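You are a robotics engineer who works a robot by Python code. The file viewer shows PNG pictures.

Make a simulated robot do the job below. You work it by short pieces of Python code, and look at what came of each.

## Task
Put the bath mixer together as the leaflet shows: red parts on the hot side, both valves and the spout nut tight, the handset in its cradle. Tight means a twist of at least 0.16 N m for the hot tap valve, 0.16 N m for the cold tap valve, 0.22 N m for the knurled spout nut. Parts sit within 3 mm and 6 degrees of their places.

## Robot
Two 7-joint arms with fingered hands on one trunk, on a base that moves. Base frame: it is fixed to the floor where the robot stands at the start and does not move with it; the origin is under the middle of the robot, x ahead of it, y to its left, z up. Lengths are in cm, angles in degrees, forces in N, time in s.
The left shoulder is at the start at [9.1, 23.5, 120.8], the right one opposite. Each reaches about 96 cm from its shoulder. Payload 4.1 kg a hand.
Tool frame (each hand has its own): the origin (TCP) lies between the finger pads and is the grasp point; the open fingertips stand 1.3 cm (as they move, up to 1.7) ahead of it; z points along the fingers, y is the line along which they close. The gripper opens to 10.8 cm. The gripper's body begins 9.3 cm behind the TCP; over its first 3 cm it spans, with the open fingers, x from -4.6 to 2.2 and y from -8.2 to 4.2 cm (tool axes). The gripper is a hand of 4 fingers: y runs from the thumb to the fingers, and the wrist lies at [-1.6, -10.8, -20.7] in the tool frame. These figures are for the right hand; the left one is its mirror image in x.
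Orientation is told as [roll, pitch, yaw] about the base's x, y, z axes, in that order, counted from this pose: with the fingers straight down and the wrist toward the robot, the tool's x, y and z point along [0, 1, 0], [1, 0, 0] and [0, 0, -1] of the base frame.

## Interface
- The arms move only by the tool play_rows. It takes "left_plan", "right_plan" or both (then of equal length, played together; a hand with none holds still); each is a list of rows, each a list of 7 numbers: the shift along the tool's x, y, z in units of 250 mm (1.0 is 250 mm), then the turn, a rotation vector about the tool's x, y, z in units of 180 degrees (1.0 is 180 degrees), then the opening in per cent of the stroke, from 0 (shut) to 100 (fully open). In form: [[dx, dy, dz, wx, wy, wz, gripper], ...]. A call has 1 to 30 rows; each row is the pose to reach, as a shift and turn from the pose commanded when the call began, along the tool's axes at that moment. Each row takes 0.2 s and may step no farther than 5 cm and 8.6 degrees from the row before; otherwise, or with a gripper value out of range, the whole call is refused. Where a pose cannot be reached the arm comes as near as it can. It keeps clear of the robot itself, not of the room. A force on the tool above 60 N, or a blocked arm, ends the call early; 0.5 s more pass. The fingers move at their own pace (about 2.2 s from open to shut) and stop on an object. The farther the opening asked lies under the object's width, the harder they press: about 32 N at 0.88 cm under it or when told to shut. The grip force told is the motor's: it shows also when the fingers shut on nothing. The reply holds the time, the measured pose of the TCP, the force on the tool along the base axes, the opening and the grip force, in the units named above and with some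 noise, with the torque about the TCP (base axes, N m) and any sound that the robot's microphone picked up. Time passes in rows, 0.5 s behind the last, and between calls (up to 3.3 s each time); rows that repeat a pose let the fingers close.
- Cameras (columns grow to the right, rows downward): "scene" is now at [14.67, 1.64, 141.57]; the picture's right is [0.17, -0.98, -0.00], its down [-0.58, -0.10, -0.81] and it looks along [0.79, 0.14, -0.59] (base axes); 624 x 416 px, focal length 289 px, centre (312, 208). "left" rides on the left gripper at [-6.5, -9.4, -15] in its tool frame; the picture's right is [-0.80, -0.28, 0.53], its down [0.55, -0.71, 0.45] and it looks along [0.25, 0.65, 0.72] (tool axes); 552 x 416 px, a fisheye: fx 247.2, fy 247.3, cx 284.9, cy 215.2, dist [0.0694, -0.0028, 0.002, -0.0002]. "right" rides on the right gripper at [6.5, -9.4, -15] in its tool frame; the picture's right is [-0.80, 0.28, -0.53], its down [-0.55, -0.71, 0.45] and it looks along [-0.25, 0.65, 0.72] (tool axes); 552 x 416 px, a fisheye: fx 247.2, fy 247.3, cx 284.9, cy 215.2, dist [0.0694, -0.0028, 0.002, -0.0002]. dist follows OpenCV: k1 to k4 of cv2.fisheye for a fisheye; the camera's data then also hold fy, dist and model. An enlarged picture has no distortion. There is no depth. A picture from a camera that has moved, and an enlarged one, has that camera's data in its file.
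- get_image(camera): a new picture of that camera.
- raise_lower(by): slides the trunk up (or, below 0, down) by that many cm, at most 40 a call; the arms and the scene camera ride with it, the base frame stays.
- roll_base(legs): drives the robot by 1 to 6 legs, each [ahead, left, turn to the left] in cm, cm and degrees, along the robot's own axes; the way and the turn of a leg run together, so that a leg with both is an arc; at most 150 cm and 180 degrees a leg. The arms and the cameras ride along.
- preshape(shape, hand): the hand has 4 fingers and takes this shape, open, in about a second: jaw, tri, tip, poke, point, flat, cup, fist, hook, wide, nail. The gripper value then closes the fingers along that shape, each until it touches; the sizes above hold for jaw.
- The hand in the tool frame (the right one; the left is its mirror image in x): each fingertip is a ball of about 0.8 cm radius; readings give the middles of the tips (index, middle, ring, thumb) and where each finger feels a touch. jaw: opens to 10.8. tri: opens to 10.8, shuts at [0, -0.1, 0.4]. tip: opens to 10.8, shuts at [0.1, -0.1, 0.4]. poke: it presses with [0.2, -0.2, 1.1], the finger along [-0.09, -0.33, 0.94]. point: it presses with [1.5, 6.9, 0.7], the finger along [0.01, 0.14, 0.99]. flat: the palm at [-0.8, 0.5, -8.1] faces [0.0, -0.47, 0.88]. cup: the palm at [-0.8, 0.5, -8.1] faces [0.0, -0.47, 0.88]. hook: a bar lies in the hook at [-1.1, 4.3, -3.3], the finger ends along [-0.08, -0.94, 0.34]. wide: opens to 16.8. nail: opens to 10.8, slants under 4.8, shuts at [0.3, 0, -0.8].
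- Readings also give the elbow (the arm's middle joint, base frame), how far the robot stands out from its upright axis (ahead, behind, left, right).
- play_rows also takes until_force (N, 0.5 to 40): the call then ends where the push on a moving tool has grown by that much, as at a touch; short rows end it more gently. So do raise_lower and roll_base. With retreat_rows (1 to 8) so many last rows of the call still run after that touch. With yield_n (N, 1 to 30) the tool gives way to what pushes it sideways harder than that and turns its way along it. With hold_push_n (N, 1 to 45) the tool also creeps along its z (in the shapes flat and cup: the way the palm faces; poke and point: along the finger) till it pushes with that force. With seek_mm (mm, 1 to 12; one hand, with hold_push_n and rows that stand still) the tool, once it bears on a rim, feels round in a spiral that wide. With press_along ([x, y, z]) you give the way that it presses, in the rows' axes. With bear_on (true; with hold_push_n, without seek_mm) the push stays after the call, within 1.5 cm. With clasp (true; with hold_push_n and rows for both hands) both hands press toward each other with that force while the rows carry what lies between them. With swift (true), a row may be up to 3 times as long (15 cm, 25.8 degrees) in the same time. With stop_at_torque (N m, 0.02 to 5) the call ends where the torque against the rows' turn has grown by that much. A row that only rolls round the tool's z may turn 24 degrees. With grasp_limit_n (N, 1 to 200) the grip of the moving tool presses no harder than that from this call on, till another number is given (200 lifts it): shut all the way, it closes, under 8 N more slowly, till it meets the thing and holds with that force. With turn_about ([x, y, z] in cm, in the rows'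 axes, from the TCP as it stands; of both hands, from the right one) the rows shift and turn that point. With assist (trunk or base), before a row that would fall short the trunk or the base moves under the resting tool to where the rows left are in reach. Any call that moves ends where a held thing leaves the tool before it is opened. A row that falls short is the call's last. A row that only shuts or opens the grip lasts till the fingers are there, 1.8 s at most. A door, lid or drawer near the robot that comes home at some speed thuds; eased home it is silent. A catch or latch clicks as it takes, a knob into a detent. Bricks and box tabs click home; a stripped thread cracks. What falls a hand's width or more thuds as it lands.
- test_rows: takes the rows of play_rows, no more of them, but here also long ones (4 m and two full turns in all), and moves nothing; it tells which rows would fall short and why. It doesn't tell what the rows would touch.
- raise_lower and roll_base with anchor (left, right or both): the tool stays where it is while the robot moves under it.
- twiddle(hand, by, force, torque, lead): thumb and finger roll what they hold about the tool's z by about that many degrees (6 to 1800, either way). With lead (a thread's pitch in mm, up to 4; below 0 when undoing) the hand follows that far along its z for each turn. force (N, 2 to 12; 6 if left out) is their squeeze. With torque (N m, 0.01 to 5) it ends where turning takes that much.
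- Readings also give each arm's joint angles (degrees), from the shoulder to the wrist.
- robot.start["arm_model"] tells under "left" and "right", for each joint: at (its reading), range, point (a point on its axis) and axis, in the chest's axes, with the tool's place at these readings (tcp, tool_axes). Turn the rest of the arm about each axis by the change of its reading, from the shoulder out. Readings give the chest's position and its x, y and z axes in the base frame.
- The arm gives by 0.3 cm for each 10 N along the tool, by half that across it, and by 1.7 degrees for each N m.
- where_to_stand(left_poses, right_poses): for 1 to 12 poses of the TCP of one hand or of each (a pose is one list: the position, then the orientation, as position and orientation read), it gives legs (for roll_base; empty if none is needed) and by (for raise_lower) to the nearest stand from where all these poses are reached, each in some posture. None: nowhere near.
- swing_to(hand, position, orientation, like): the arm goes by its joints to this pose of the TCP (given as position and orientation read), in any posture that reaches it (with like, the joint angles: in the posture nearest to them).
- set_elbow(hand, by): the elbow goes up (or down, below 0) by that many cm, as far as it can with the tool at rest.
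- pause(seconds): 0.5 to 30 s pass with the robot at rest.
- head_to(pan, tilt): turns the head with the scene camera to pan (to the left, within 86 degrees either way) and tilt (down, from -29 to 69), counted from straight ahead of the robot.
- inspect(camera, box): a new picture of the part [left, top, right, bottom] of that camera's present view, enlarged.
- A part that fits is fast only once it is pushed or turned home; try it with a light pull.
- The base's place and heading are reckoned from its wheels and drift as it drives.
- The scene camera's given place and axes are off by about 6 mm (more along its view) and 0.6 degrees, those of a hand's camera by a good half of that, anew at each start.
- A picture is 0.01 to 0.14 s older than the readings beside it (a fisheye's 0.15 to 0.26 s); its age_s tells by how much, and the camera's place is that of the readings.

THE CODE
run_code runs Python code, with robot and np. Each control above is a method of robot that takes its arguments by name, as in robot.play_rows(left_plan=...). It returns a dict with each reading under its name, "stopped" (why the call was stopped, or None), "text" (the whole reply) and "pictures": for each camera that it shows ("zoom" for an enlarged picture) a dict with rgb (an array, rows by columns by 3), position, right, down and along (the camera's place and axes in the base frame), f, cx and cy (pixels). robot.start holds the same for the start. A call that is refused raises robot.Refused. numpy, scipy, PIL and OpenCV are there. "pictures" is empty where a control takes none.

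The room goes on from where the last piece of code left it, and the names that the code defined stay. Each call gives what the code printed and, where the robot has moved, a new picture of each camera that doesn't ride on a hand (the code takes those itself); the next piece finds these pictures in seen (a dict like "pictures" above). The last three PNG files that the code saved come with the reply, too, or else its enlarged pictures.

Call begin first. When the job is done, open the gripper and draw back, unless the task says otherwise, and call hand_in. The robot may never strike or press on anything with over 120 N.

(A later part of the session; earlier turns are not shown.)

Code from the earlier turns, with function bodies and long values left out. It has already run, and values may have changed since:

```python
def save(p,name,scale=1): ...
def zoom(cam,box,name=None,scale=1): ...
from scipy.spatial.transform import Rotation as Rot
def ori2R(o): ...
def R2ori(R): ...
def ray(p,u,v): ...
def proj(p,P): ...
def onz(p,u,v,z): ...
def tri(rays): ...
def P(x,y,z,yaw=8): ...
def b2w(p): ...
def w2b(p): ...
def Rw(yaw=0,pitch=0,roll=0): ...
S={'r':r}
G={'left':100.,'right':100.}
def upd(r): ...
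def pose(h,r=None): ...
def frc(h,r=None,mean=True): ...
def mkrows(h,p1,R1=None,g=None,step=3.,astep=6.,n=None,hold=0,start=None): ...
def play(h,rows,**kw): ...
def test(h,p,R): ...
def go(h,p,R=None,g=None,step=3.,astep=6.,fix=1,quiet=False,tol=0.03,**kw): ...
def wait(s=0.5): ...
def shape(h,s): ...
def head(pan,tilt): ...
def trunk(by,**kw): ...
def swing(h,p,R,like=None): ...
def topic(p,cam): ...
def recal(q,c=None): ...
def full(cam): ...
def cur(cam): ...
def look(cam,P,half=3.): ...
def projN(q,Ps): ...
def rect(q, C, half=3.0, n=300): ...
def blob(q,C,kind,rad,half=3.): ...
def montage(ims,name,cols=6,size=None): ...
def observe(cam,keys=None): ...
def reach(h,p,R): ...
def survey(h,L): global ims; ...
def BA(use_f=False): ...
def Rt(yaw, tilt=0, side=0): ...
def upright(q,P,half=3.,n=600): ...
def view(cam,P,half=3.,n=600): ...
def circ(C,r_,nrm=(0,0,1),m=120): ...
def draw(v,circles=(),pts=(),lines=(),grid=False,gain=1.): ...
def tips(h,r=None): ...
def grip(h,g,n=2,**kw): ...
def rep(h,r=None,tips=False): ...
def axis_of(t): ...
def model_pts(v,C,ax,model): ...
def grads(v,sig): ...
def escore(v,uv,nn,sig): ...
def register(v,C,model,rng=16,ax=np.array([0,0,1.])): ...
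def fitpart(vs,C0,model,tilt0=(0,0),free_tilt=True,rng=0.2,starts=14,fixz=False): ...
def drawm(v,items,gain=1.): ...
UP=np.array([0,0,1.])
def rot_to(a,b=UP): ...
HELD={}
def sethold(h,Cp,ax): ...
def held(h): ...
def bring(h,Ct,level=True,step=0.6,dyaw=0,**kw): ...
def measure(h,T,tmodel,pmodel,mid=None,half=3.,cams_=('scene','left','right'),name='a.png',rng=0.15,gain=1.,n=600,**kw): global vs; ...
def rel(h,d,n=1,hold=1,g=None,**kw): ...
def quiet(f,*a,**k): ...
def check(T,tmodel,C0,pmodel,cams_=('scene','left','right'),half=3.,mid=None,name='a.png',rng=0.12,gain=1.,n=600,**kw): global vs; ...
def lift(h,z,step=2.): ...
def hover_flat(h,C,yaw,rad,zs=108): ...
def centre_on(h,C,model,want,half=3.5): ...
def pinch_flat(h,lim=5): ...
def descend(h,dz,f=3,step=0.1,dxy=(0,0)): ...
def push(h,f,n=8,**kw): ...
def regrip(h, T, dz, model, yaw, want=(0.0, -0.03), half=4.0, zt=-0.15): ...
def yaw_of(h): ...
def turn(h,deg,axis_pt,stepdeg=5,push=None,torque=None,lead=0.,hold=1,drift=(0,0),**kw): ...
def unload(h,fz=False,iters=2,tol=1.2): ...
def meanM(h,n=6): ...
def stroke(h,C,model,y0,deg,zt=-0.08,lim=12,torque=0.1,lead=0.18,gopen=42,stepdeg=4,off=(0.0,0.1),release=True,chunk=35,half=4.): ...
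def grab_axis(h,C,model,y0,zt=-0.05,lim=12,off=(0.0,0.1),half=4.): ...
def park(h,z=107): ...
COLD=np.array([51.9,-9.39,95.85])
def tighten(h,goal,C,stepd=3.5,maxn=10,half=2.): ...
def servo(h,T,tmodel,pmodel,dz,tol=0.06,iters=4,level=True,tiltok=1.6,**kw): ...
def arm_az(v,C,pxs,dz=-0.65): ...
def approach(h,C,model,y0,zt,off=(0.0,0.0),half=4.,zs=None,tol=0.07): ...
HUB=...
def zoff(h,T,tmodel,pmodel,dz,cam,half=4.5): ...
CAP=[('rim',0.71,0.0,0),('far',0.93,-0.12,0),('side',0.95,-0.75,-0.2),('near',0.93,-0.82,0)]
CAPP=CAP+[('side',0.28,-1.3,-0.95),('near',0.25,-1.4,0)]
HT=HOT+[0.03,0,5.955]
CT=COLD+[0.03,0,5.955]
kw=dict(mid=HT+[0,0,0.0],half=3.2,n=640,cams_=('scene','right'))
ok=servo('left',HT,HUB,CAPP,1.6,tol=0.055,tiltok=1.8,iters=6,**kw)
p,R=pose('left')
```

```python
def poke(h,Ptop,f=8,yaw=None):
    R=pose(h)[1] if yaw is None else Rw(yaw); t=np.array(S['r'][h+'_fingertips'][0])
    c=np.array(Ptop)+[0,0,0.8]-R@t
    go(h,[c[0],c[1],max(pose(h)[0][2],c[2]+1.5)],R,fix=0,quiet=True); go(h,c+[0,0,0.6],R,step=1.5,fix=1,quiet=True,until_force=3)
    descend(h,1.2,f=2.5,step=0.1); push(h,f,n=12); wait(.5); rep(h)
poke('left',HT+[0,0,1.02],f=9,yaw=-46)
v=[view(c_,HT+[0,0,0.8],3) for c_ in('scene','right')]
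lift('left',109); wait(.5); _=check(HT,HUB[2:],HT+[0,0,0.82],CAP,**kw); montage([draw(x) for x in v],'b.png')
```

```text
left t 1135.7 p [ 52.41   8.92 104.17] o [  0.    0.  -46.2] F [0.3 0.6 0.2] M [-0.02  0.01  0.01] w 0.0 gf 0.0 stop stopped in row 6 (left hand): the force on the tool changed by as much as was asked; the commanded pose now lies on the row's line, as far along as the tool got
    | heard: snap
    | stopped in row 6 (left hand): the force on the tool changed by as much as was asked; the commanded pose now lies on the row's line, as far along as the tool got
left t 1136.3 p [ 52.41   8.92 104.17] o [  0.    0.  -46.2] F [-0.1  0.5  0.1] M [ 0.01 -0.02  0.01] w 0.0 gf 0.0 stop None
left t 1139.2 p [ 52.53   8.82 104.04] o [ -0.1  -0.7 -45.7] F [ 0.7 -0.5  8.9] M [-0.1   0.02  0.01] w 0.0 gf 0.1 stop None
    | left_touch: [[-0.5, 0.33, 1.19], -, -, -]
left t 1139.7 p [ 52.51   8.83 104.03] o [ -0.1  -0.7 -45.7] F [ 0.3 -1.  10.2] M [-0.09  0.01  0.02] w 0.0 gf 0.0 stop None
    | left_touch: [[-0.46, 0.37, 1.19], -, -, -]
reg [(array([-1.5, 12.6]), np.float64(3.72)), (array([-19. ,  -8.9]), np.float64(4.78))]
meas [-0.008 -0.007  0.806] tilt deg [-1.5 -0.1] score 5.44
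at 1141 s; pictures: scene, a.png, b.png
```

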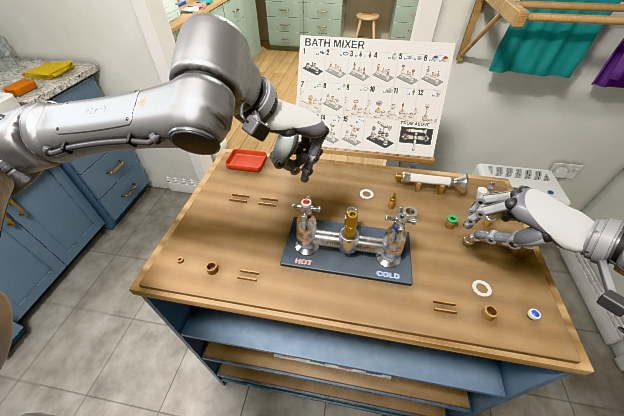

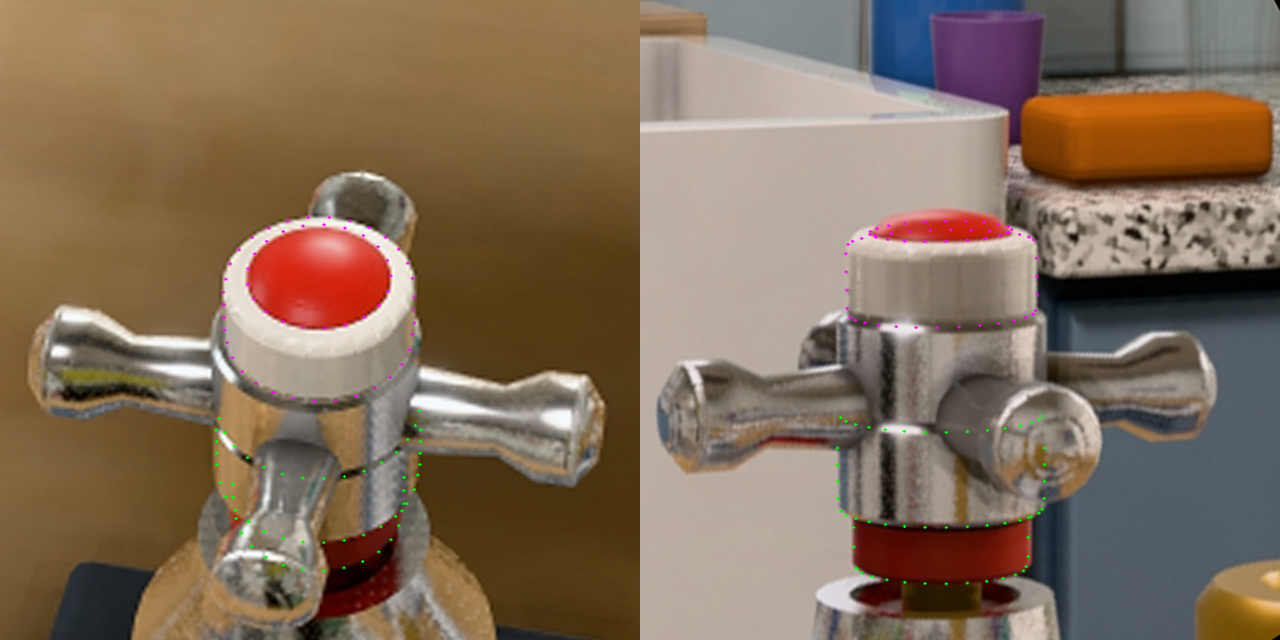

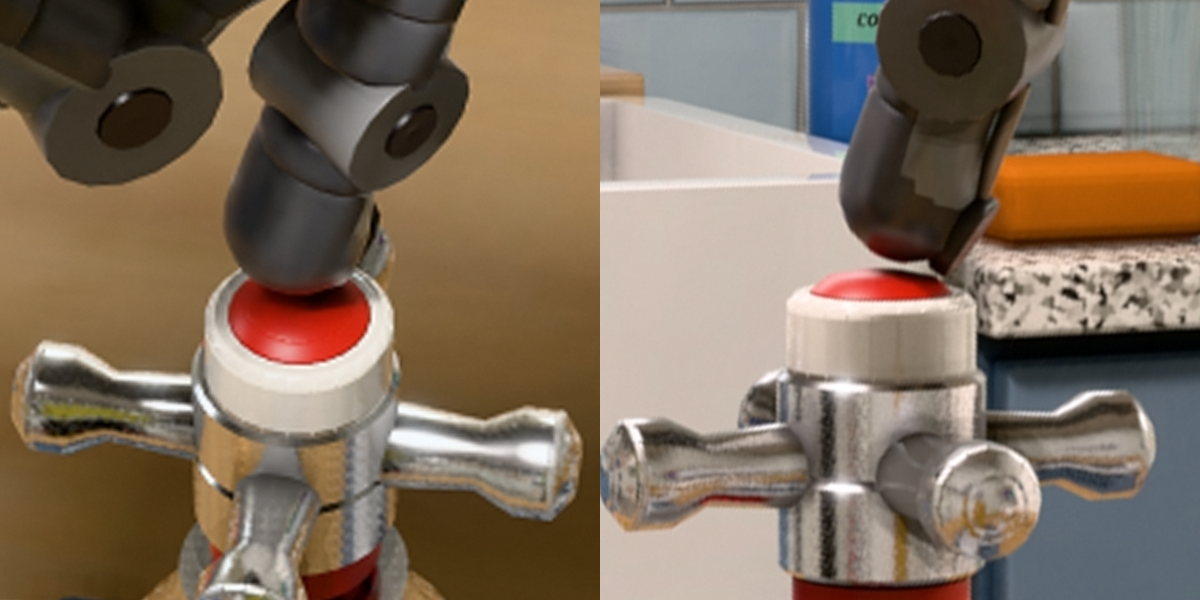

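```python
def approach(h,C,model,y0,zt,off=(0.0,0.0),half=4.,zs=None,tol=0.1):
    R=Rw(y0); c=np.array([C[0],C[1],C[2]+zt])-R@np.array([off[0],off[1],0]); p,_=pose(h)
    r=go(h,[c[0],c[1],max(p[2],c[2]+4) if zs is None else zs],R,fix=0,quiet=True)
    r=go(h,c+[0,0,2.6],R,step=1.5,fix=1,tol=0.15,quiet=True,until_force=5); wait(.5)
    if r.get('stopped'): raise RuntimeError('touched on the way')
    d,im=centre_on(h,np.array(C),model,off,half=half); p,_=pose(h)
    r=rel(h,[d[0]*.6,d[1]*.6,c[2]-p[2]],n=6,until_force=2.5); wait(.5)
    if r.get('stopped'): rep(h,r); raise RuntimeError('touched on the way down')
    for i in range(5):
        d,im=centre_on(h,np.array(C),model,off,half=half)
        if np.linalg.norm(d)<tol or i==4: break
        rel(h,d*0.55); wait(.5)
    rep(h); return im
park('left',109)
lift('right',109); shape('right','tip'); grip('right',32)
CB=np.array([43.62,-36.33,88.68]); head(-30,52)
go('right',[CB[0]+3,CB[1],104],Rw(75),fix=0,quiet=True); print(reach('right',[CB[0],CB[1],88.6],Rw(75)))
im=approach('right',CB,CAP,75,-0.0,off=(0.06,0.0),half=2.5,zs=95)
grip('right',0,n=12,grasp_limit_n=6); rep('right',tips=True)
grip('right',0,n=5,grasp_limit_n=9); sethold('right',CB,UP)
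rel('right',[0,0,2.5],n=8,until_force=5); wait(.5); rep('right',tips=True)
Cp,ax=held('right'); vs=[view(c_,Cp-[0,0,0.7],2.5) for c_ in('scene','right')]
C1,a1,f=fitpart(vs[:2],Cp,CAP,rng=0.15); print(C1-Cp,np.degrees(a1[:2]),f); sethold('right',C1,a1); print(HELD['right'])
montage([im]+[drawm(v,[(C1,a1,CAP)]) for v in vs],'b.png',size=(420,420))
```

```text
True
in tool [0.22 0.18 2.52] score 7.17 world [ 43.62 -36.09  88.68]
in tool [-0.01  0.19  0.21] score 6.02 world [ 43.73 -36.15  88.68]
in tool [ 0.15 -0.13  0.09] score 6.18 world [ 43.69 -36.28  88.68]
in tool [-0.03 -0.    0.04] score 6.27 world [ 43.67 -36.24  88.68]
right t 1162.3 p [ 43.65 -36.23  88.72] o [ 0.  -0.1 74.9] F [-0.2 -0.2  0.2] M [ 0.02  0.01 -0.01] w 3.48 gf 0.1 stop None
right t 1165.9 p [ 43.66 -36.23  88.72] o [ 0.  -0.1 74.9] F [0.  0.  0.2] M [ 0.04 -0.02  0.01] w 1.36 gf 5.9 stop None
    | right_touch: [[0.09, 0.97, 0.39], -, -, [0.04, -1.07, 0.24]]
    tips [[0.13, 1.34, 0.53], [-0.9, -0.31, -6.33], [-2.73, -0.42, -7.14], [0.08, -1.55, 0.3]] q [72.6, 96.2, -113.3, 112.1, -34.2, 30.5, 85.2]
right t 1169.5 p [ 43.69 -36.33  91.22] o [ 0.  -0.1 74.9] F [-0.3  0.1 -0.2] M [ 0.02 -0.03  0.  ] w 1.29 gf 9.2 stop None
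    | right_touch: [[0.02, 0.92, 0.44], -, -, [-0.02, -0.96, 0.35]]
    tips [[0.14, 1.39, 0.37], [-0.9, -0.31, -6.33], [-2.73, -0.42, -7.14], [0.08, -1.55, 0.3]] q [75.5, 98.4, -112.8, 113.2, -36.5, 33.4, 89.1]
[-0.085  0.231  0.074] [0.452 1.144] 5.087100672325036
(array([ 0.154,  0.096, -0.033]), array([-0.002,  0.023, -1.   ]))
at 1170 s; pictures: scene, b.png
```

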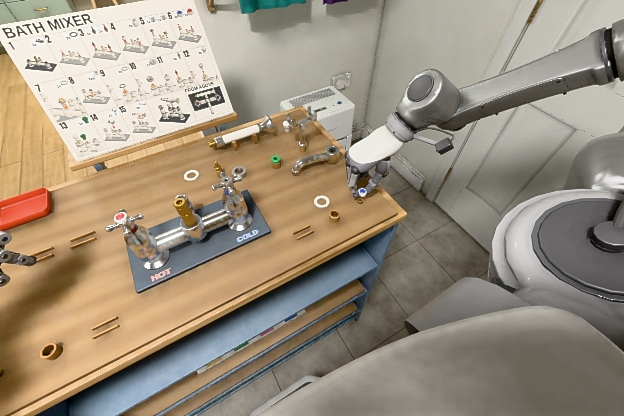

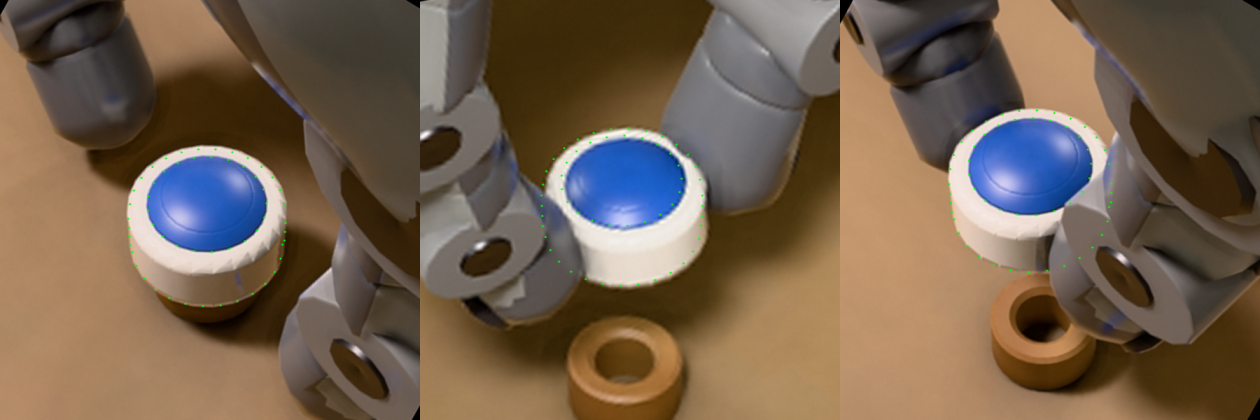

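```python
p,_=pose('right'); go('right',[p[0]+3,p[1],102],Rw(75),step=2,fix=0,quiet=True); go('right',[54,-30,116],Rw(50),step=2,fix=0,quiet=True)
rep('right',tips=True)
try: swing('right',[54,-30,116],Rw(50),like=[62,80,-40,122,100,-70,8])
except robot.Refused as e: print(e)
rep('right',tips=True)
go('right',[CT[0],CT[1],108],Rw(44),step=2.5,astep=4,fix=0,quiet=True)
bring('right',CT+[0,0,2.4]); head(-10,46); wait(.5)
kw=dict(mid=CT+[0,0,0.1],half=3.2,n=640,cams_=('scene','left'))
_=measure('right',CT,HUB,CAPP,rng=0.25,**kw)
ok=servo('right',CT,HUB,CAPP,1.6,tol=0.055,tiltok=1.8,iters=6,**kw); print(ok)
```

```text
right t 1174.0 p [ 53.96 -30.02 116.17] o [-0.1 -0.4 49.9] F [ 0.8  0.3 -0.4] M [-0.   -0.01  0.01] w 1.28 gf 9.2 stop None
    | right_touch: [[-0.04, 0.77, 0.39], -, -, [0.03, -1.02, 0.32]]
    tips [[0.16, 1.4, 0.42], [-0.9, -0.31, -6.33], [-2.73, -0.42, -7.14], [0.08, -1.55, 0.3]] q [107.8, 95.2, -103.4, 106.2, -53.0, 50.7, 150.8]
it found no way there; nothing moved
right t 1174.0 p [ 53.96 -30.02 116.17] o [-0.1 -0.4 49.9] F [ 0.8  0.3 -0.4] M [-0.   -0.01  0.01] w 1.28 gf 9.2 stop None
    | right_touch: [[-0.04, 0.77, 0.39], -, -, [0.03, -1.02, 0.32]]
    tips [[0.16, 1.4, 0.42], [-0.9, -0.31, -6.33], [-2.73, -0.42, -7.14], [0.08, -1.55, 0.3]] q [107.8, 95.2, -103.4, 106.2, -53.0, 50.7, 150.8]
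right t 1177.5 p [ 52.2  -10.93 106.96] o [ 0.9 -0.5 46. ] F [ 0.6 -0.9 -0.4] M [-0.02  0.01 -0.01] w 1.29 gf 9.2 stop None
    | right_touch: [[-0.07, 0.91, 0.33], -, -, [0.02, -1.05, 0.23]]
    | right hand out of reach, approached as far as the arm can: row 5 (row 5: joint 3, 7 at its end (1 is at the shoulder); short by 0.9 cm and 1.0 degrees)
reg [(array([-1.2,  3.6]), np.float64(3.57)), (array([ 7.2, -3. ]), np.float64(4.21))]
pred [ 0.25  -1.338  5.172] meas [ 0.445 -1.574  4.987] tilt deg [4.6 7.9] score 2.07
reg [(array([-1.7,  3.6]), np.float64(3.18)), (array([ 8.4, -1.7]), np.float64(4.64))]
pred [0.017 0.098 1.641] meas [-0.237  0.105  1.728] tilt deg [-3.5 -7.3] score 5.3
reg [(array([-1.2,  3.6]), np.float64(3.34)), (array([ 7.8, -2.7]), np.float64(4.81))]
pred [-0.072  0.071  1.508] meas [-0.019  0.031  1.587] tilt deg [-0.2  0. ] score 5.49
True
at 1184 s; pictures: scene, a.png
```

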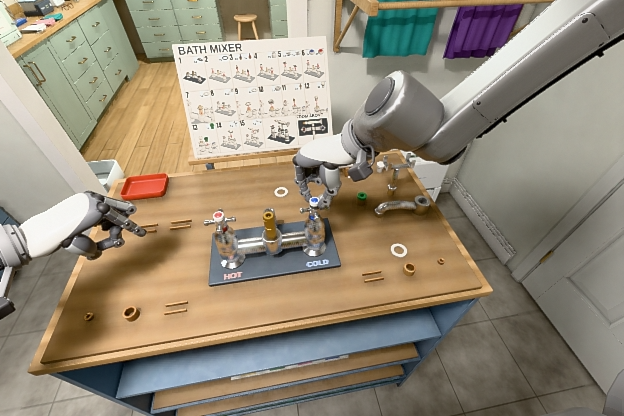

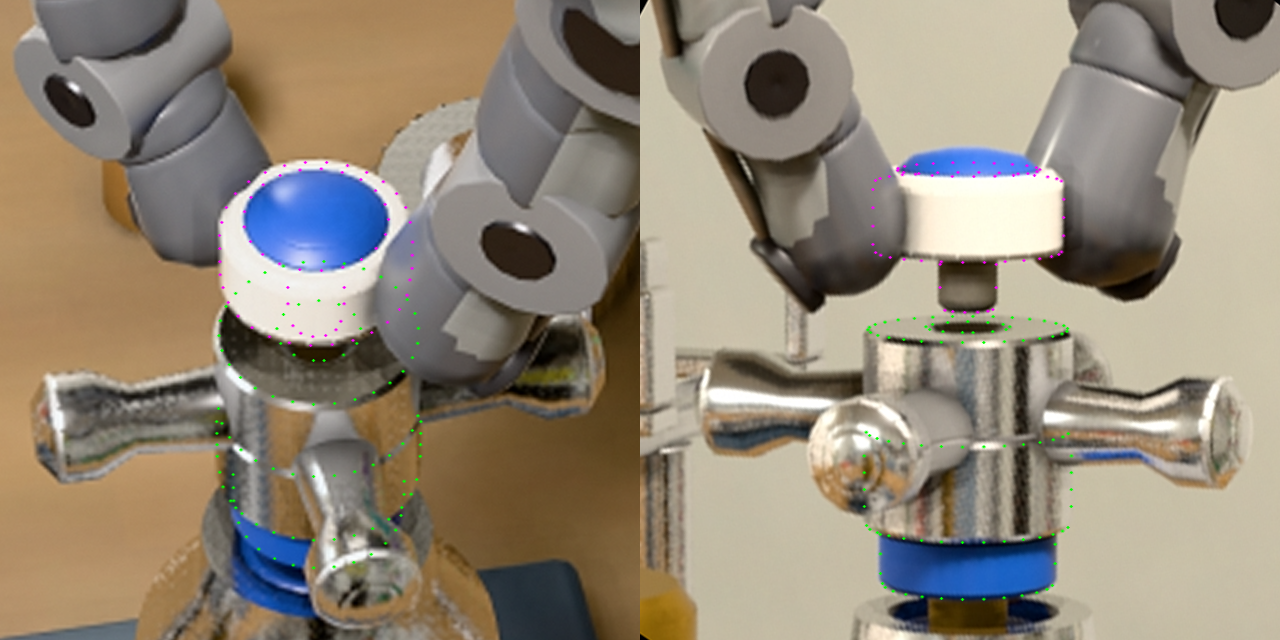

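```python
def play(h,rows,**kw):
    r=robot.play_rows(**{h+'_plan':rows},**kw); G[h]=rows[-1][6]; upd(r)
    for ln in r['text'].split('\n'):
        if ln.startswith('heard'): print('   >>',ln,'t',r['time_s'])
    if 'out of reach' in r['text']: rep(h,r,tips=True); raise RuntimeError('fell short')
    return r
_measure=measure
def measure(h,T,tmodel,pmodel,mid=None,half=3.,cams_=('scene','left','right'),name='a.png',rng=0.15,gain=1.,n=600,minscore=2.8,**kw):
    global vs
    Cp,ax=held(h); mid=(Cp+T)/2 if mid is None else mid
    vs=[v for v in (view(c_,mid,half,n) for c_ in cams_) if v is not None]
    regs=[register(v,T,tmodel) for v in vs]
    C1,a1,f=fitpart(vs,Cp,pmodel,tilt0=ax[:2]/ax[2],rng=rng,**kw)
    print('reg',[(tuple(float(x) for x in a),float(b)) for a,b in regs],'pred',(Cp-T).round(2),'meas',(C1-T).round(3),'tilt',np.degrees(a1[:2]).round(1),'score',round(f,2))
    montage([drawm(v,[(T,UP,tmodel),(C1,a1,pmodel)],gain) for v in vs],name,cols=2 if len(vs)>2 and n>=500 else 3)
    if f<minscore: raise RuntimeError('poor fit')
    sethold(h,C1,a1); return C1,a1
rep('right',tips=True); p,R=pose('right')
if reach('right',p-[0,0,1],R):
    descend('right',0.85,f=3,step=0.07,dxy=(0.01,-0.01))
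    C1,a1=measure('right',CT,HUB[2:],CAP,starts=6,name='b.png',**kw)
```

```text
right t 1183.6 p [ 51.95  -9.28 103.36] o [ 0.6 -1.6 45.9] F [ 0.   0.1 -0. ] M [-0.   -0.01  0.04] w 1.29 gf 9.0 stop None
    | right_touch: [[-0.01, 0.92, 0.47], -, -, [0.0, -1.03, 0.33]]
    tips [[0.16, 1.4, 0.42], [-0.9, -0.31, -6.33], [-2.73, -0.42, -7.14], [0.08, -1.55, 0.3]] q [128.5, 58.5, -146.8, 131.4, 3.3, -13.4, 117.9]
right t 1186.8 p [ 51.94  -9.38 102.66] o [ 0.6 -1.6 45.9] F [0.2 0.8 3.1] M [0.   0.03 0.  ] w 1.3 gf 9.1 stop stopped in row 12 (right hand): the force on the tool changed by as much as was asked; the commanded pose now lies on the row's line, as far along as the tool got
    | right_touch: [[-0.03, 0.88, 0.47], -, -, [-0.08, -1.04, 0.27]]
    | stopped in row 12 (right hand): the force on the tool changed by as much as was asked; the commanded pose now lies on the row's line, as far along as the tool got
right t 1187.4 p [ 51.94  -9.38 102.66] o [ 0.6 -1.6 45.9] F [0.1 0.2 2.4] M [ 0.    0.   -0.01] w 1.3 gf 8.8 stop None
    | right_touch: [[0.02, 0.88, 0.53], -, -, [0.0, -0.99, 0.25]]
reg [((-4.1, 6.0), 3.22), ((7.4, -1.5), 4.76)] pred [-0.03 -0.07  0.89] meas [-0.006 -0.05   0.802] tilt [-0.4  0.7] score 5.06
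at 1187 s; pictures: scene, b.png
```

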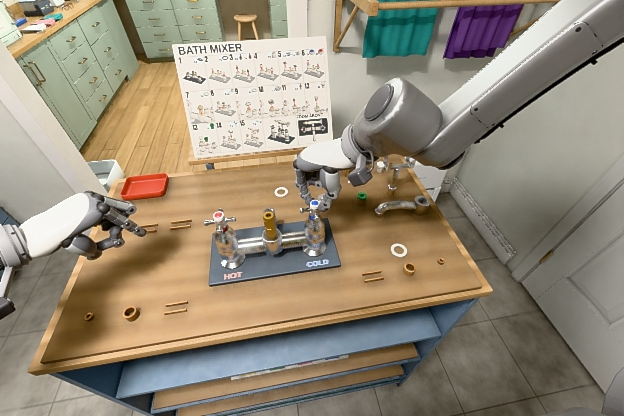

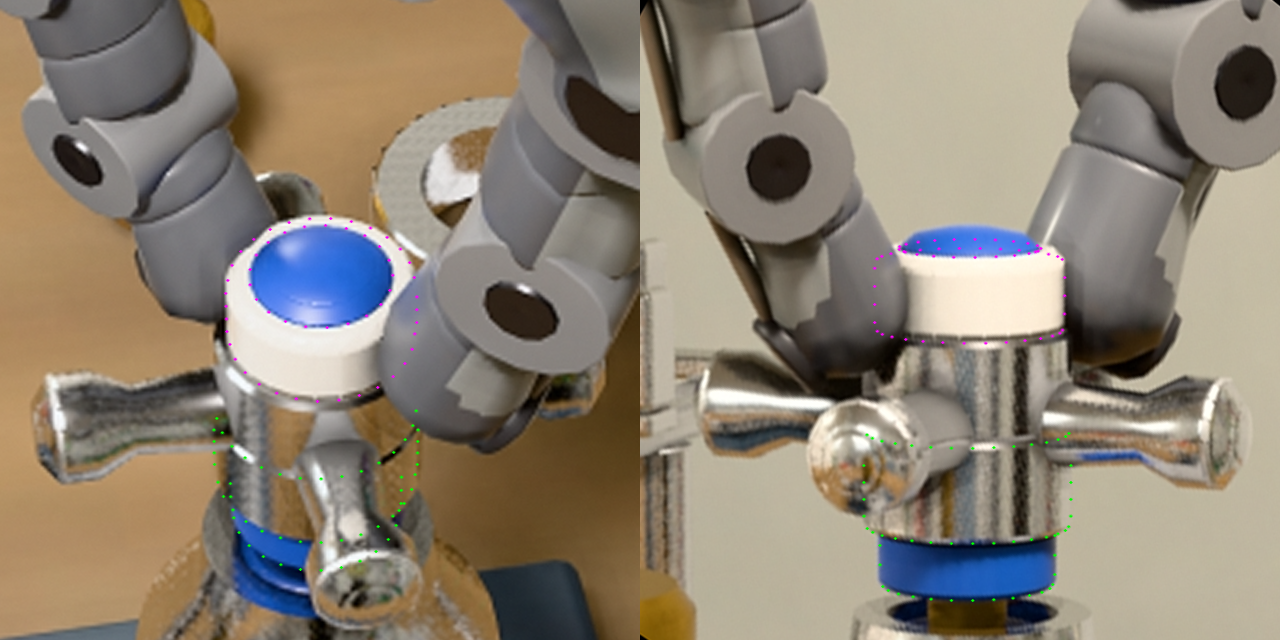

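```python
r=push('right',6.5,n=14); snapped='snap' in r['text']
play('right',[[0,0,0,0,0,0,g] for g in(12,17,22,27,31)]); rep('right')
p,R=pose('right'); print(test('right',p+[0,0,5],R)[:200])
go('right',p+[0,0,4],R,step=1,fix=0); go('right',[54,-28,114],Rw(60),step=2,fix=0); rep('right',tips=True)
for by in(-20,-20):
    r=upd(robot.set_elbow(hand='right',by=by)); rep('right',tips=True); print(r['right_elbow'])
```

```text
right t 1190.7 p [ 51.97  -9.38 102.53] o [ 0.4 -1.9 45.9] F [0.1 0.7 5.9] M [0.02 0.02 0.  ] w 1.35 gf 9.3 stop None
    | right_touch: [[-0.01, 0.98, 0.5], -, -, [0.0, -1.02, 0.36]]
   >> heard: snap t 1193.1
right t 1193.1 p [ 51.97  -9.38 102.56] o [ 0.6 -1.7 45.8] F [0.1 0.3 0.5] M [0.01 0.03 0.  ] w 3.5 gf 0.1 stop None
    | heard: snap
every row is in reach
right fingertips at the last pose, as now bent (base frame): [[78.2, -0.3, 107.0], [77.2, -3.3, 112.5], [78.5, -4.7, 113.3], [75.5, -4.5, 107.0]]
right t 1194.8 p [ 52.03  -9.53 106.3 ] o [ 0.6 -1.7 45.8] F [-0.5 -0.6 -0.3] M [ 0.02 -0.02  0.01] w 3.54 gf 0.0 stop None
right t 1197.5 p [ 53.85 -28.2  114.14] o [-0.1  0.3 60.1] F [ 0.8  0.2 -0.2] M [-0.01 -0.02  0.02] w 3.54 gf 0.0 stop None
right t 1197.5 p [ 53.85 -28.2  114.14] o [-0.1  0.3 60.1] F [ 0.8  0.2 -0.2] M [-0.01 -0.02  0.02] w 3.54 gf 0.0 stop None
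    tips [[-0.01, 2.5, 0.42], [-0.87, -0.38, -5.11], [-2.75, -0.75, -6.03], [-0.15, -2.5, 0.38]] q [129.2, 90.3, -120.2, 123.0, 127.2, -42.8, -20.5]
right t 1200.2 p [ 53.87 -28.22 113.94] o [-0.1  0.4 59.9] F [-1.4 -0.4 -1.2] M [ 0.06 -0.03 -0.02] w 3.54 gf 0.0 stop None
    tips [[-0.01, 2.5, 0.42], [-0.87, -0.38, -5.11], [-2.75, -0.75, -6.03], [-0.15, -2.5, 0.38]] q [52.1, 80.9, -23.2, 123.6, 106.9, -74.3, -3.0]
[57.95, -55.43, 122.51]
right t 1201.7 p [ 53.87 -28.22 114.13] o [ 0.   0.2 59.9] F [-0.1 -0.2 -0.5] M [-0.03 -0.01 -0.02] w 3.54 gf 0.1 stop None
    | right hand out of reach, approached as far as the arm can: row 1
    tips [[-0.01, 2.5, 0.42], [-0.87, -0.38, -5.11], [-2.75, -0.75, -6.03], [-0.15, -2.5, 0.38]] q [44.9, 45.3, 8.9, 123.7, 90.7, -115.2, 2.8]
[65.56, -43.02, 105.29]
at 1202 s; pictures: scene
```

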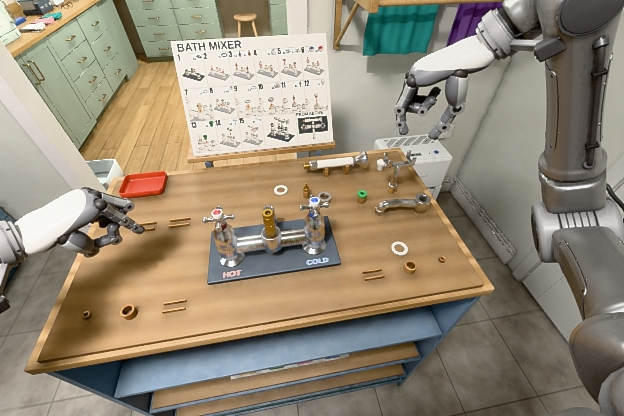

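```python
r=upd(robot.set_elbow(hand='right',by=22)); rep('right',tips=True); print(r['right_elbow'])
wait(.5); _=check(CT,HUB[2:],CT+[0,0,0.82],CAP,name='b.png',**kw)
def Rlean(yaw,lean):
    # lean>0: hand leans toward its tool -x side (fingers point toward tool +x)
    return Rw(yaw)@Rot.from_euler('y',lean,degrees=True).as_matrix()
R=Rlean(15,45); print(R[:,2])
grip('right',54)
c=COLD+[0,0,0.35]-R@np.array([0,-0.05,0.35]); pre=c-R[:,2]*9
print(reach('right',pre,R))
go('right',pre+[0,0,6],R,fix=0); go('right',pre,R,step=1.5,fix=1)
print(reach('right',c,R))
go('right',c-R[:,2]*3,R,step=1,fix=1,until_force=3); wait(.5)
montage([draw(view(c_,COLD+[0,-1.5,2],6)) for c_ in('scene','left')],'a.png')
```

```text
right t 1203.6 p [ 53.85 -28.25 113.97] o [ 0.1  0.3 60. ] F [0.1 0.4 0.3] M [-0.01 -0.03 -0.01] w 3.55 gf 0.0 stop None
    tips [[-0.01, 2.5, 0.42], [-0.87, -0.38, -5.11], [-2.75, -0.75, -6.03], [-0.15, -2.5, 0.38]] q [64.0, 88.2, -40.4, 123.6, 112.0, -65.0, -6.4]
[55.99, -55.71, 127.89]
reg [(array([-1.4,  6.1]), np.float64(3.18)), (array([11. , -8.4]), np.float64(4.86))]
meas [-0.015 -0.026  0.885] tilt deg [-1.1  0.5] score 4.59
[-0.183  0.683 -0.707]
True
right t 1208.3 p [ 53.85 -15.47 108.97] o [45.1  0.1 14.7] F [-0.  -0.1 -0.2] M [ 0.01 -0.03 -0.02] w 5.73 gf 0.1 stop None
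right t 1210.2 p [ 53.64 -15.68 102.86] o [44.8 -0.2 14.9] F [-0.5  0.4 -0.6] M [0.   0.   0.05] w 5.73 gf 0.0 stop None
True
right t 1213.7 p [ 52.51 -11.52  98.58] o [45.1  0.2 15. ] F [-0.4  0.7  0.5] M [ 0.04 -0.01 -0.02] w 5.73 gf 0.0 stop None
at 1214 s; pictures: scene, b.png, a.png
```

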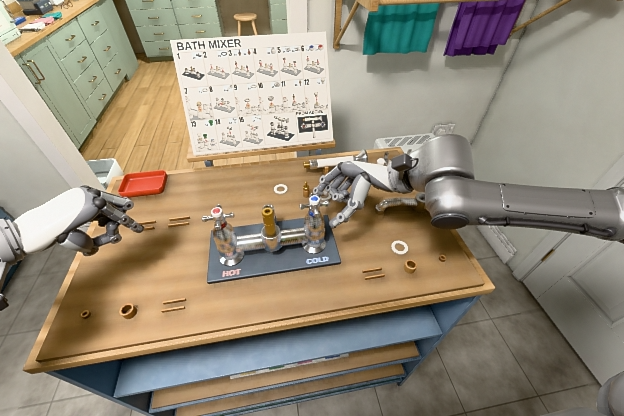

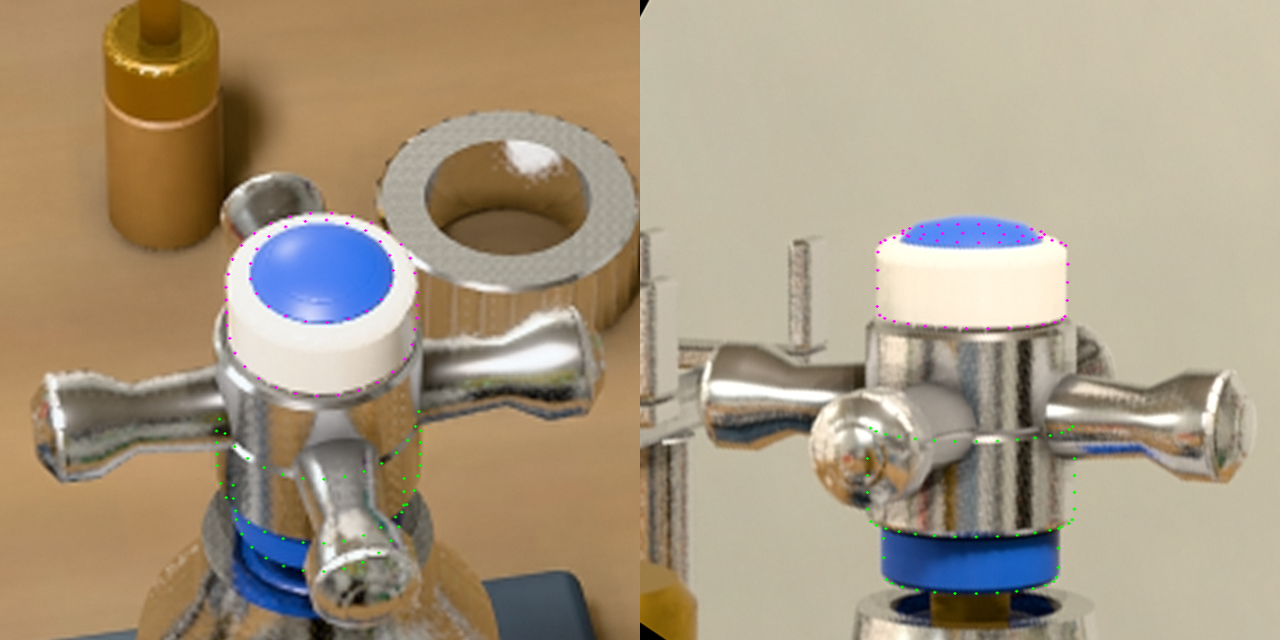

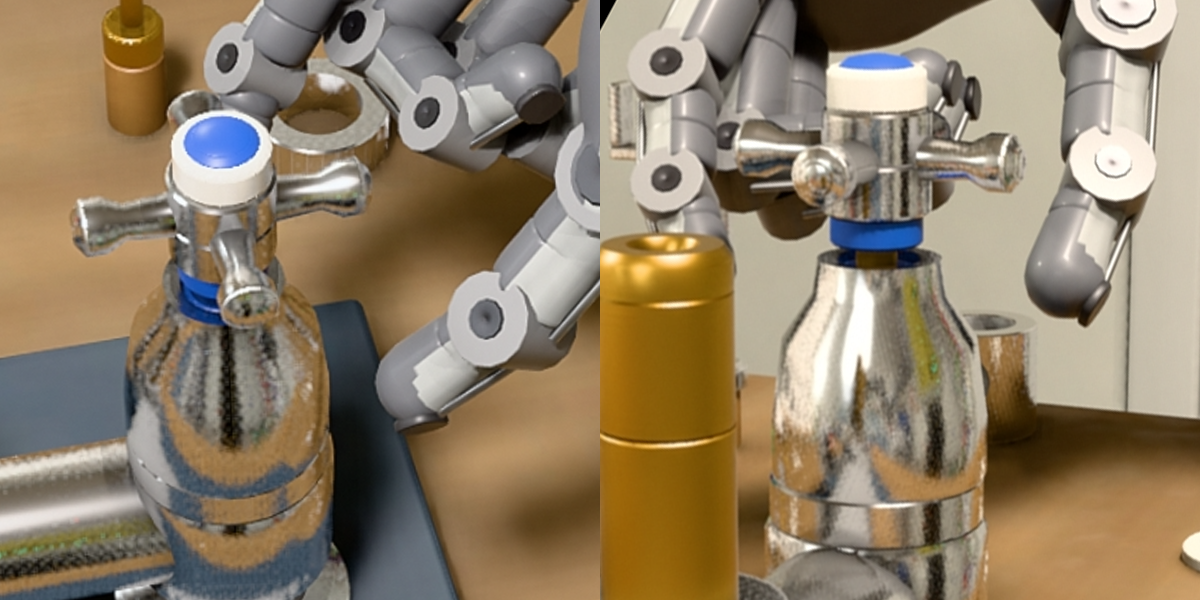

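```python
r=go('right',c,R,step=0.5,fix=0,until_force=3)
if not r.get('stopped'):
    grip('right',0,n=12,grasp_limit_n=14); unload('right'); rep('right',tips=True)
    v0=view('left',COLD+[0,0,1.5],4)
    push('right',11,n=14); wait(.5); rep('right'); v1=view('left',COLD+[0,0,1.5],4)
    unload('right',fz=True,iters=3,tol=0.8); rep('right')
    r=rel('right',[0,0,0.2],n=4,until_force=3); wait(.6); rep('right'); v2=view('left',COLD+[0,0,1.5],4)
    montage([v['rgb'] for v in(v0,v1,v2)],'a.png',size=(450,450))
```

```text
right t 1215.8 p [52.02 -9.57 96.5 ] o [45.1  0.2 15. ] F [0.2 0.3 1.1] M [-0.02 -0.01 -0.01] w 5.73 gf 0.0 stop None
right t 1220.5 p [52.01 -9.59 96.51] o [45.1  0.2 15. ] F [-0.1 -0.4 -0.1] M [-0.04 -0.02  0.01] w 3.35 gf 14.0 stop None
    | right_touch: [[-0.03, 1.79, 0.44], -, -, [-0.24, -2.07, 0.39]]
    tips [[0.05, 2.09, 0.38], [-0.96, -0.17, -6.29], [-2.72, -0.49, -7.05], [-0.17, -2.65, 0.27]] q [38.6, 67.3, -54.8, 135.0, 48.4, -35.6, 82.9]
right t 1223.8 p [51.99 -9.53 96.33] o [45.2  0.  15. ] F [ 0.  -0.2 10.1] M [ 0.03  0.06 -0.01] w 3.42 gf 13.4 stop None
    | right_touch: [[-0.04, 1.7, 0.42], -, -, [-0.21, -2.08, 0.3]]
right t 1224.3 p [51.99 -9.53 96.32] o [45.2  0.  15. ] F [ 0.1  0.5 10.8] M [ 0.01  0.03 -0.04] w 3.46 gf 14.3 stop None
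    | right_touch: [[-0.09, 1.72, 0.43], -, -, [-0.19, -2.12, 0.28]]
right t 1228.8 p [52.04 -9.57 96.45] o [45.1  0.1 14.8] F [2.4 0.1 2.8] M [ 0.02 -0.03 -0.01] w 3.39 gf 14.1 stop None
    | right_touch: [[0.03, 1.68, 0.39], -, -, [-0.2, -2.02, 0.35]]
right t 1230.9 p [52.05 -9.58 96.5 ] o [45.1  0.2 14.8] F [ 0.1 -0.1  0.1] M [-0.03 -0.01 -0.01] w 3.39 gf 13.9 stop None
    | right_touch: [[-0.07, 1.63, 0.42], -, -, [-0.12, -2.14, 0.31]]
at 1231 s; pictures: scene, a.png
```

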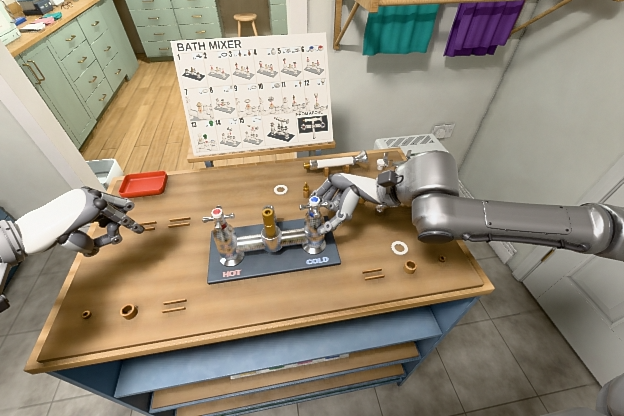

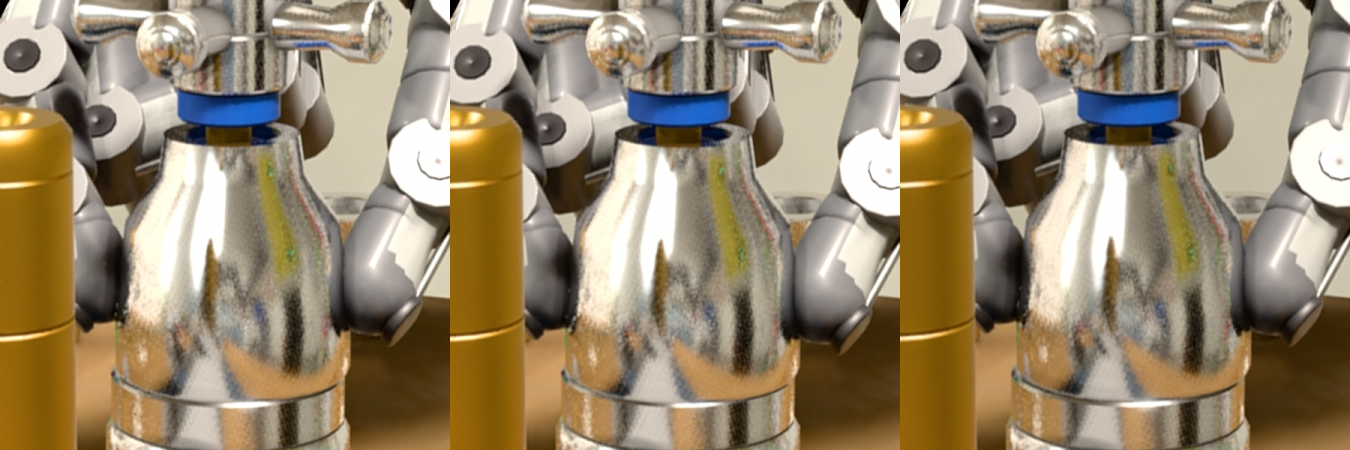

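```python
rel('right',[0.04,0,-0.05]); grip('right',54,n=3); wait(.5)
go('right',pre,R,step=1,fix=0,quiet=True,until_force=4); go('right',pre+[0,-3,8],R,step=2,fix=0,quiet=True)
go('right',[56,-27,112],Rw(55),fix=0); rep('right',tips=True)
head(0,48); wait(.5)
POST=np.array([52.06,-0.38,101.2])
vs=[view(c_,POST+[0,0,-3],4.5,720) for c_ in('scene','left','right')]
montage([draw(v,pts=[POST]) for v in vs if v is not None],'a.png',cols=2)
```

```text
right t 1242.0 p [ 55.84 -26.92 112.04] o [ 0.2  0.1 55. ] F [-0.7  0.1 -0.1] M [-0.01  0.    0.02] w 6.02 gf 0.0 stop None
right t 1242.0 p [ 55.84 -26.92 112.04] o [ 0.2  0.1 55. ] F [-0.7  0.1 -0.1] M [-0.01  0.    0.02] w 6.02 gf 0.0 stop None
    tips [[0.03, 3.68, 0.48], [-0.85, -0.39, -5.09], [-2.7, -0.67, -5.97], [-0.34, -3.61, 0.27]] q [65.6, 85.6, -45.1, 124.0, 104.8, -62.0, 1.2]
at 1244 s; pictures: scene, a.png
```

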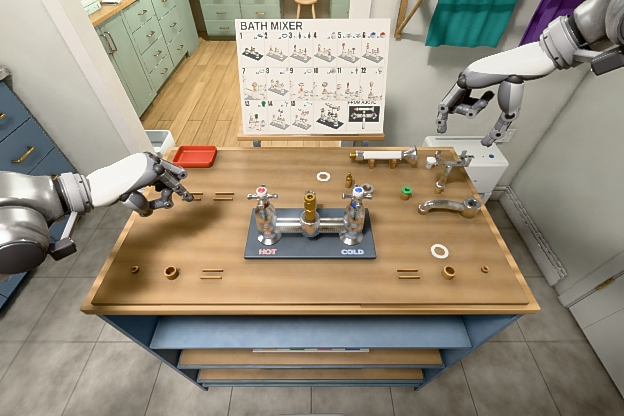

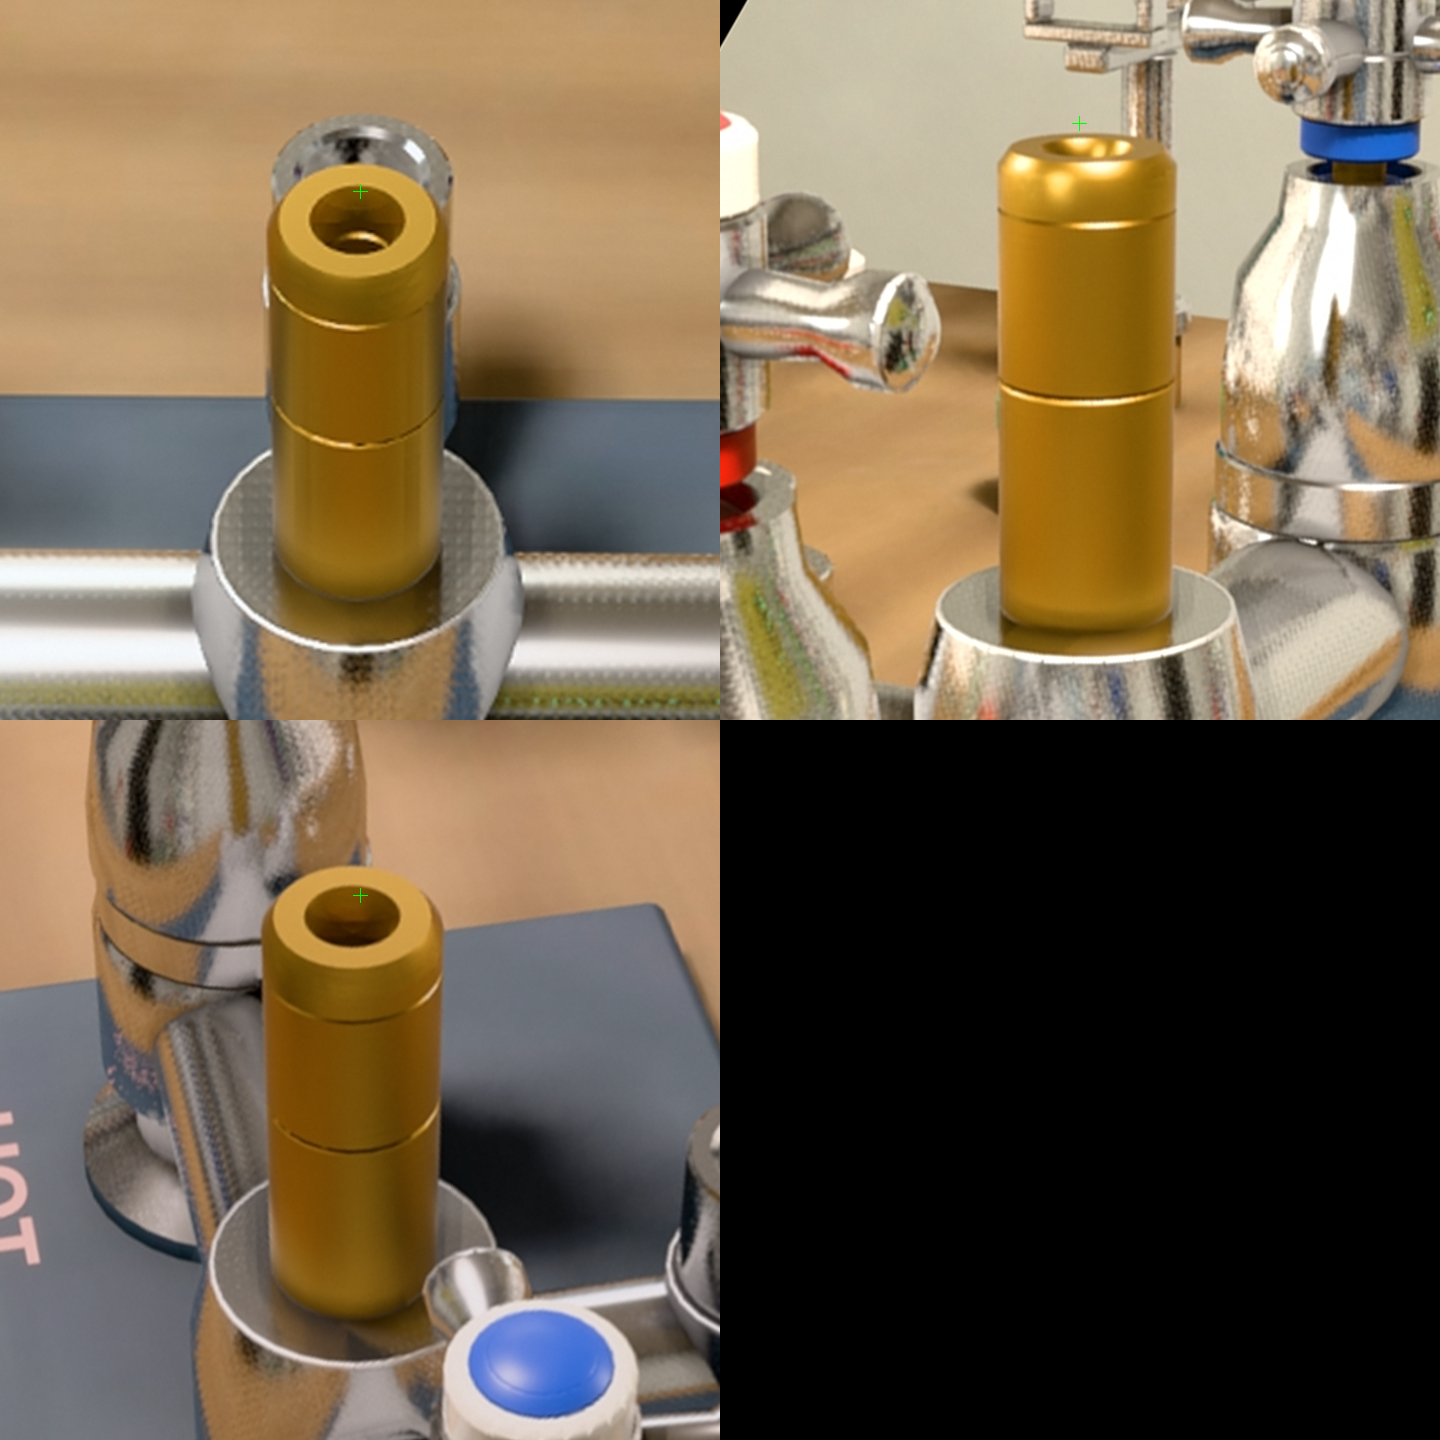

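```python
POST,e=tri([ray(vs[0],357,220),ray(vs[1],368,147),ray(vs[2],352,197)]); print(POST,e)
POSTM=[('rim',0.58,0,0),('rim',0.96,0,0),('side',1.085,-5.8,-0.4),('near',1.08,-0.85,0),('near',1.08,-3.05,0),('near',1.85,-6.08,0)]
POST,a1,f=fitpart(vs,POST,POSTM,free_tilt=False,rng=0.05); print(POST,f)
montage([drawm(v,[(POST,UP,POSTM)]) for v in vs],'b.png',size=(480,480))
shape('right','nail'); grip('right',42)
WASH=[('rim',1.8,0,0),('rim',1.14,0,0),('near',1.8,-0.3,0)]
WR=np.array([48.2,-28.35,87.45]); head(-20,52)
hover_flat('right',WR,68,1.8,zs=104)
for i in range(3):
    d,im=centre_on('right',WR,WASH,(0.08,0.0))
    if np.linalg.norm(d)<0.1: break
    rel('right',d*0.6); wait(.5)
pinch_flat('right')
p,R=pose('right'); vs=[view('scene',p,3.5),view('right',p,3.5)]
montage([im]+[draw(v,pts=[p]) for v in vs],'a.png',cols=3,size=(420,420))
```

```text
[ 51.942  -0.367 100.879] [0.03909172679219509, 0.030754738145650436, 0.028897462500073592]
[ 51.98   -0.366 100.954] 4.514130374605135
right t 1252.6 p [ 48.33 -28.29  87.53] o [ 0.1  0.  68.1] F [-0.9 -0.1 -0.3] M [0.02 0.07 0.02] w 4.68 gf 0.0 stop None
right t 1253.1 p [ 48.32 -28.29  87.56] o [ 0.   0.  68.1] F [0.1 0.2 0.2] M [ 0.01 -0.02 -0.01] w 4.68 gf 0.1 stop None
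    tips [[0.01, 3.01, -0.88], [-0.85, -0.39, -5.09], [-2.7, -0.67, -5.97], [-0.23, -3.07, -0.87]] q [38.4, 84.1, -57.2, 131.1, 85.3, -39.2, -16.6]
[54.0, -57.58, 118.81]
in tool [ 0.22 -0.01  0.11] score 6.69 world [ 48.11 -28.22  87.45]
in tool [0.08 0.07 0.18] score 5.99 world [ 48.19 -28.29  87.45]
right t 1256.0 p [ 48.26 -28.13  87.19] o [-0.  -0.1 68.1] F [0.3 0.  1.6] M [0.02 0.02 0.  ] w 3.76 gf 2.2 stop None
    | right_touch: [[0.52, 2.17, 0.05], -, -, [0.4, -2.27, -0.05]]
right t 1258.4 p [ 48.17 -28.26  87.29] o [ 0.   0.  68.1] F [ 0.1 -0.2  3.2] M [-0.01 -0.01 -0.07] w 2.94 gf 5.3 stop None
    | right_touch: [[0.0, 1.87, -0.19], -, -, [0.07, -1.64, -0.28]]
right t 1260.2 p [ 48.26 -28.26  90.46] o [ 0.   0.  68.1] F [ 0.1  0.3 -0.3] M [ 0.01 -0.   -0.01] w 2.66 gf 2.7 stop None
    | right_touch: [[0.06, 1.79, -0.1], -, -, [0.26, -1.64, 0.03]]
    tips [[0.19, 1.97, -0.75], [-0.84, -0.39, -5.85], [-2.7, -0.65, -6.62], [-0.01, -2.16, -0.83]] q [40.2, 86.3, -55.2, 132.9, 88.8, -40.8, -16.2]
at 1260 s; pictures: scene, b.png, a.png
```

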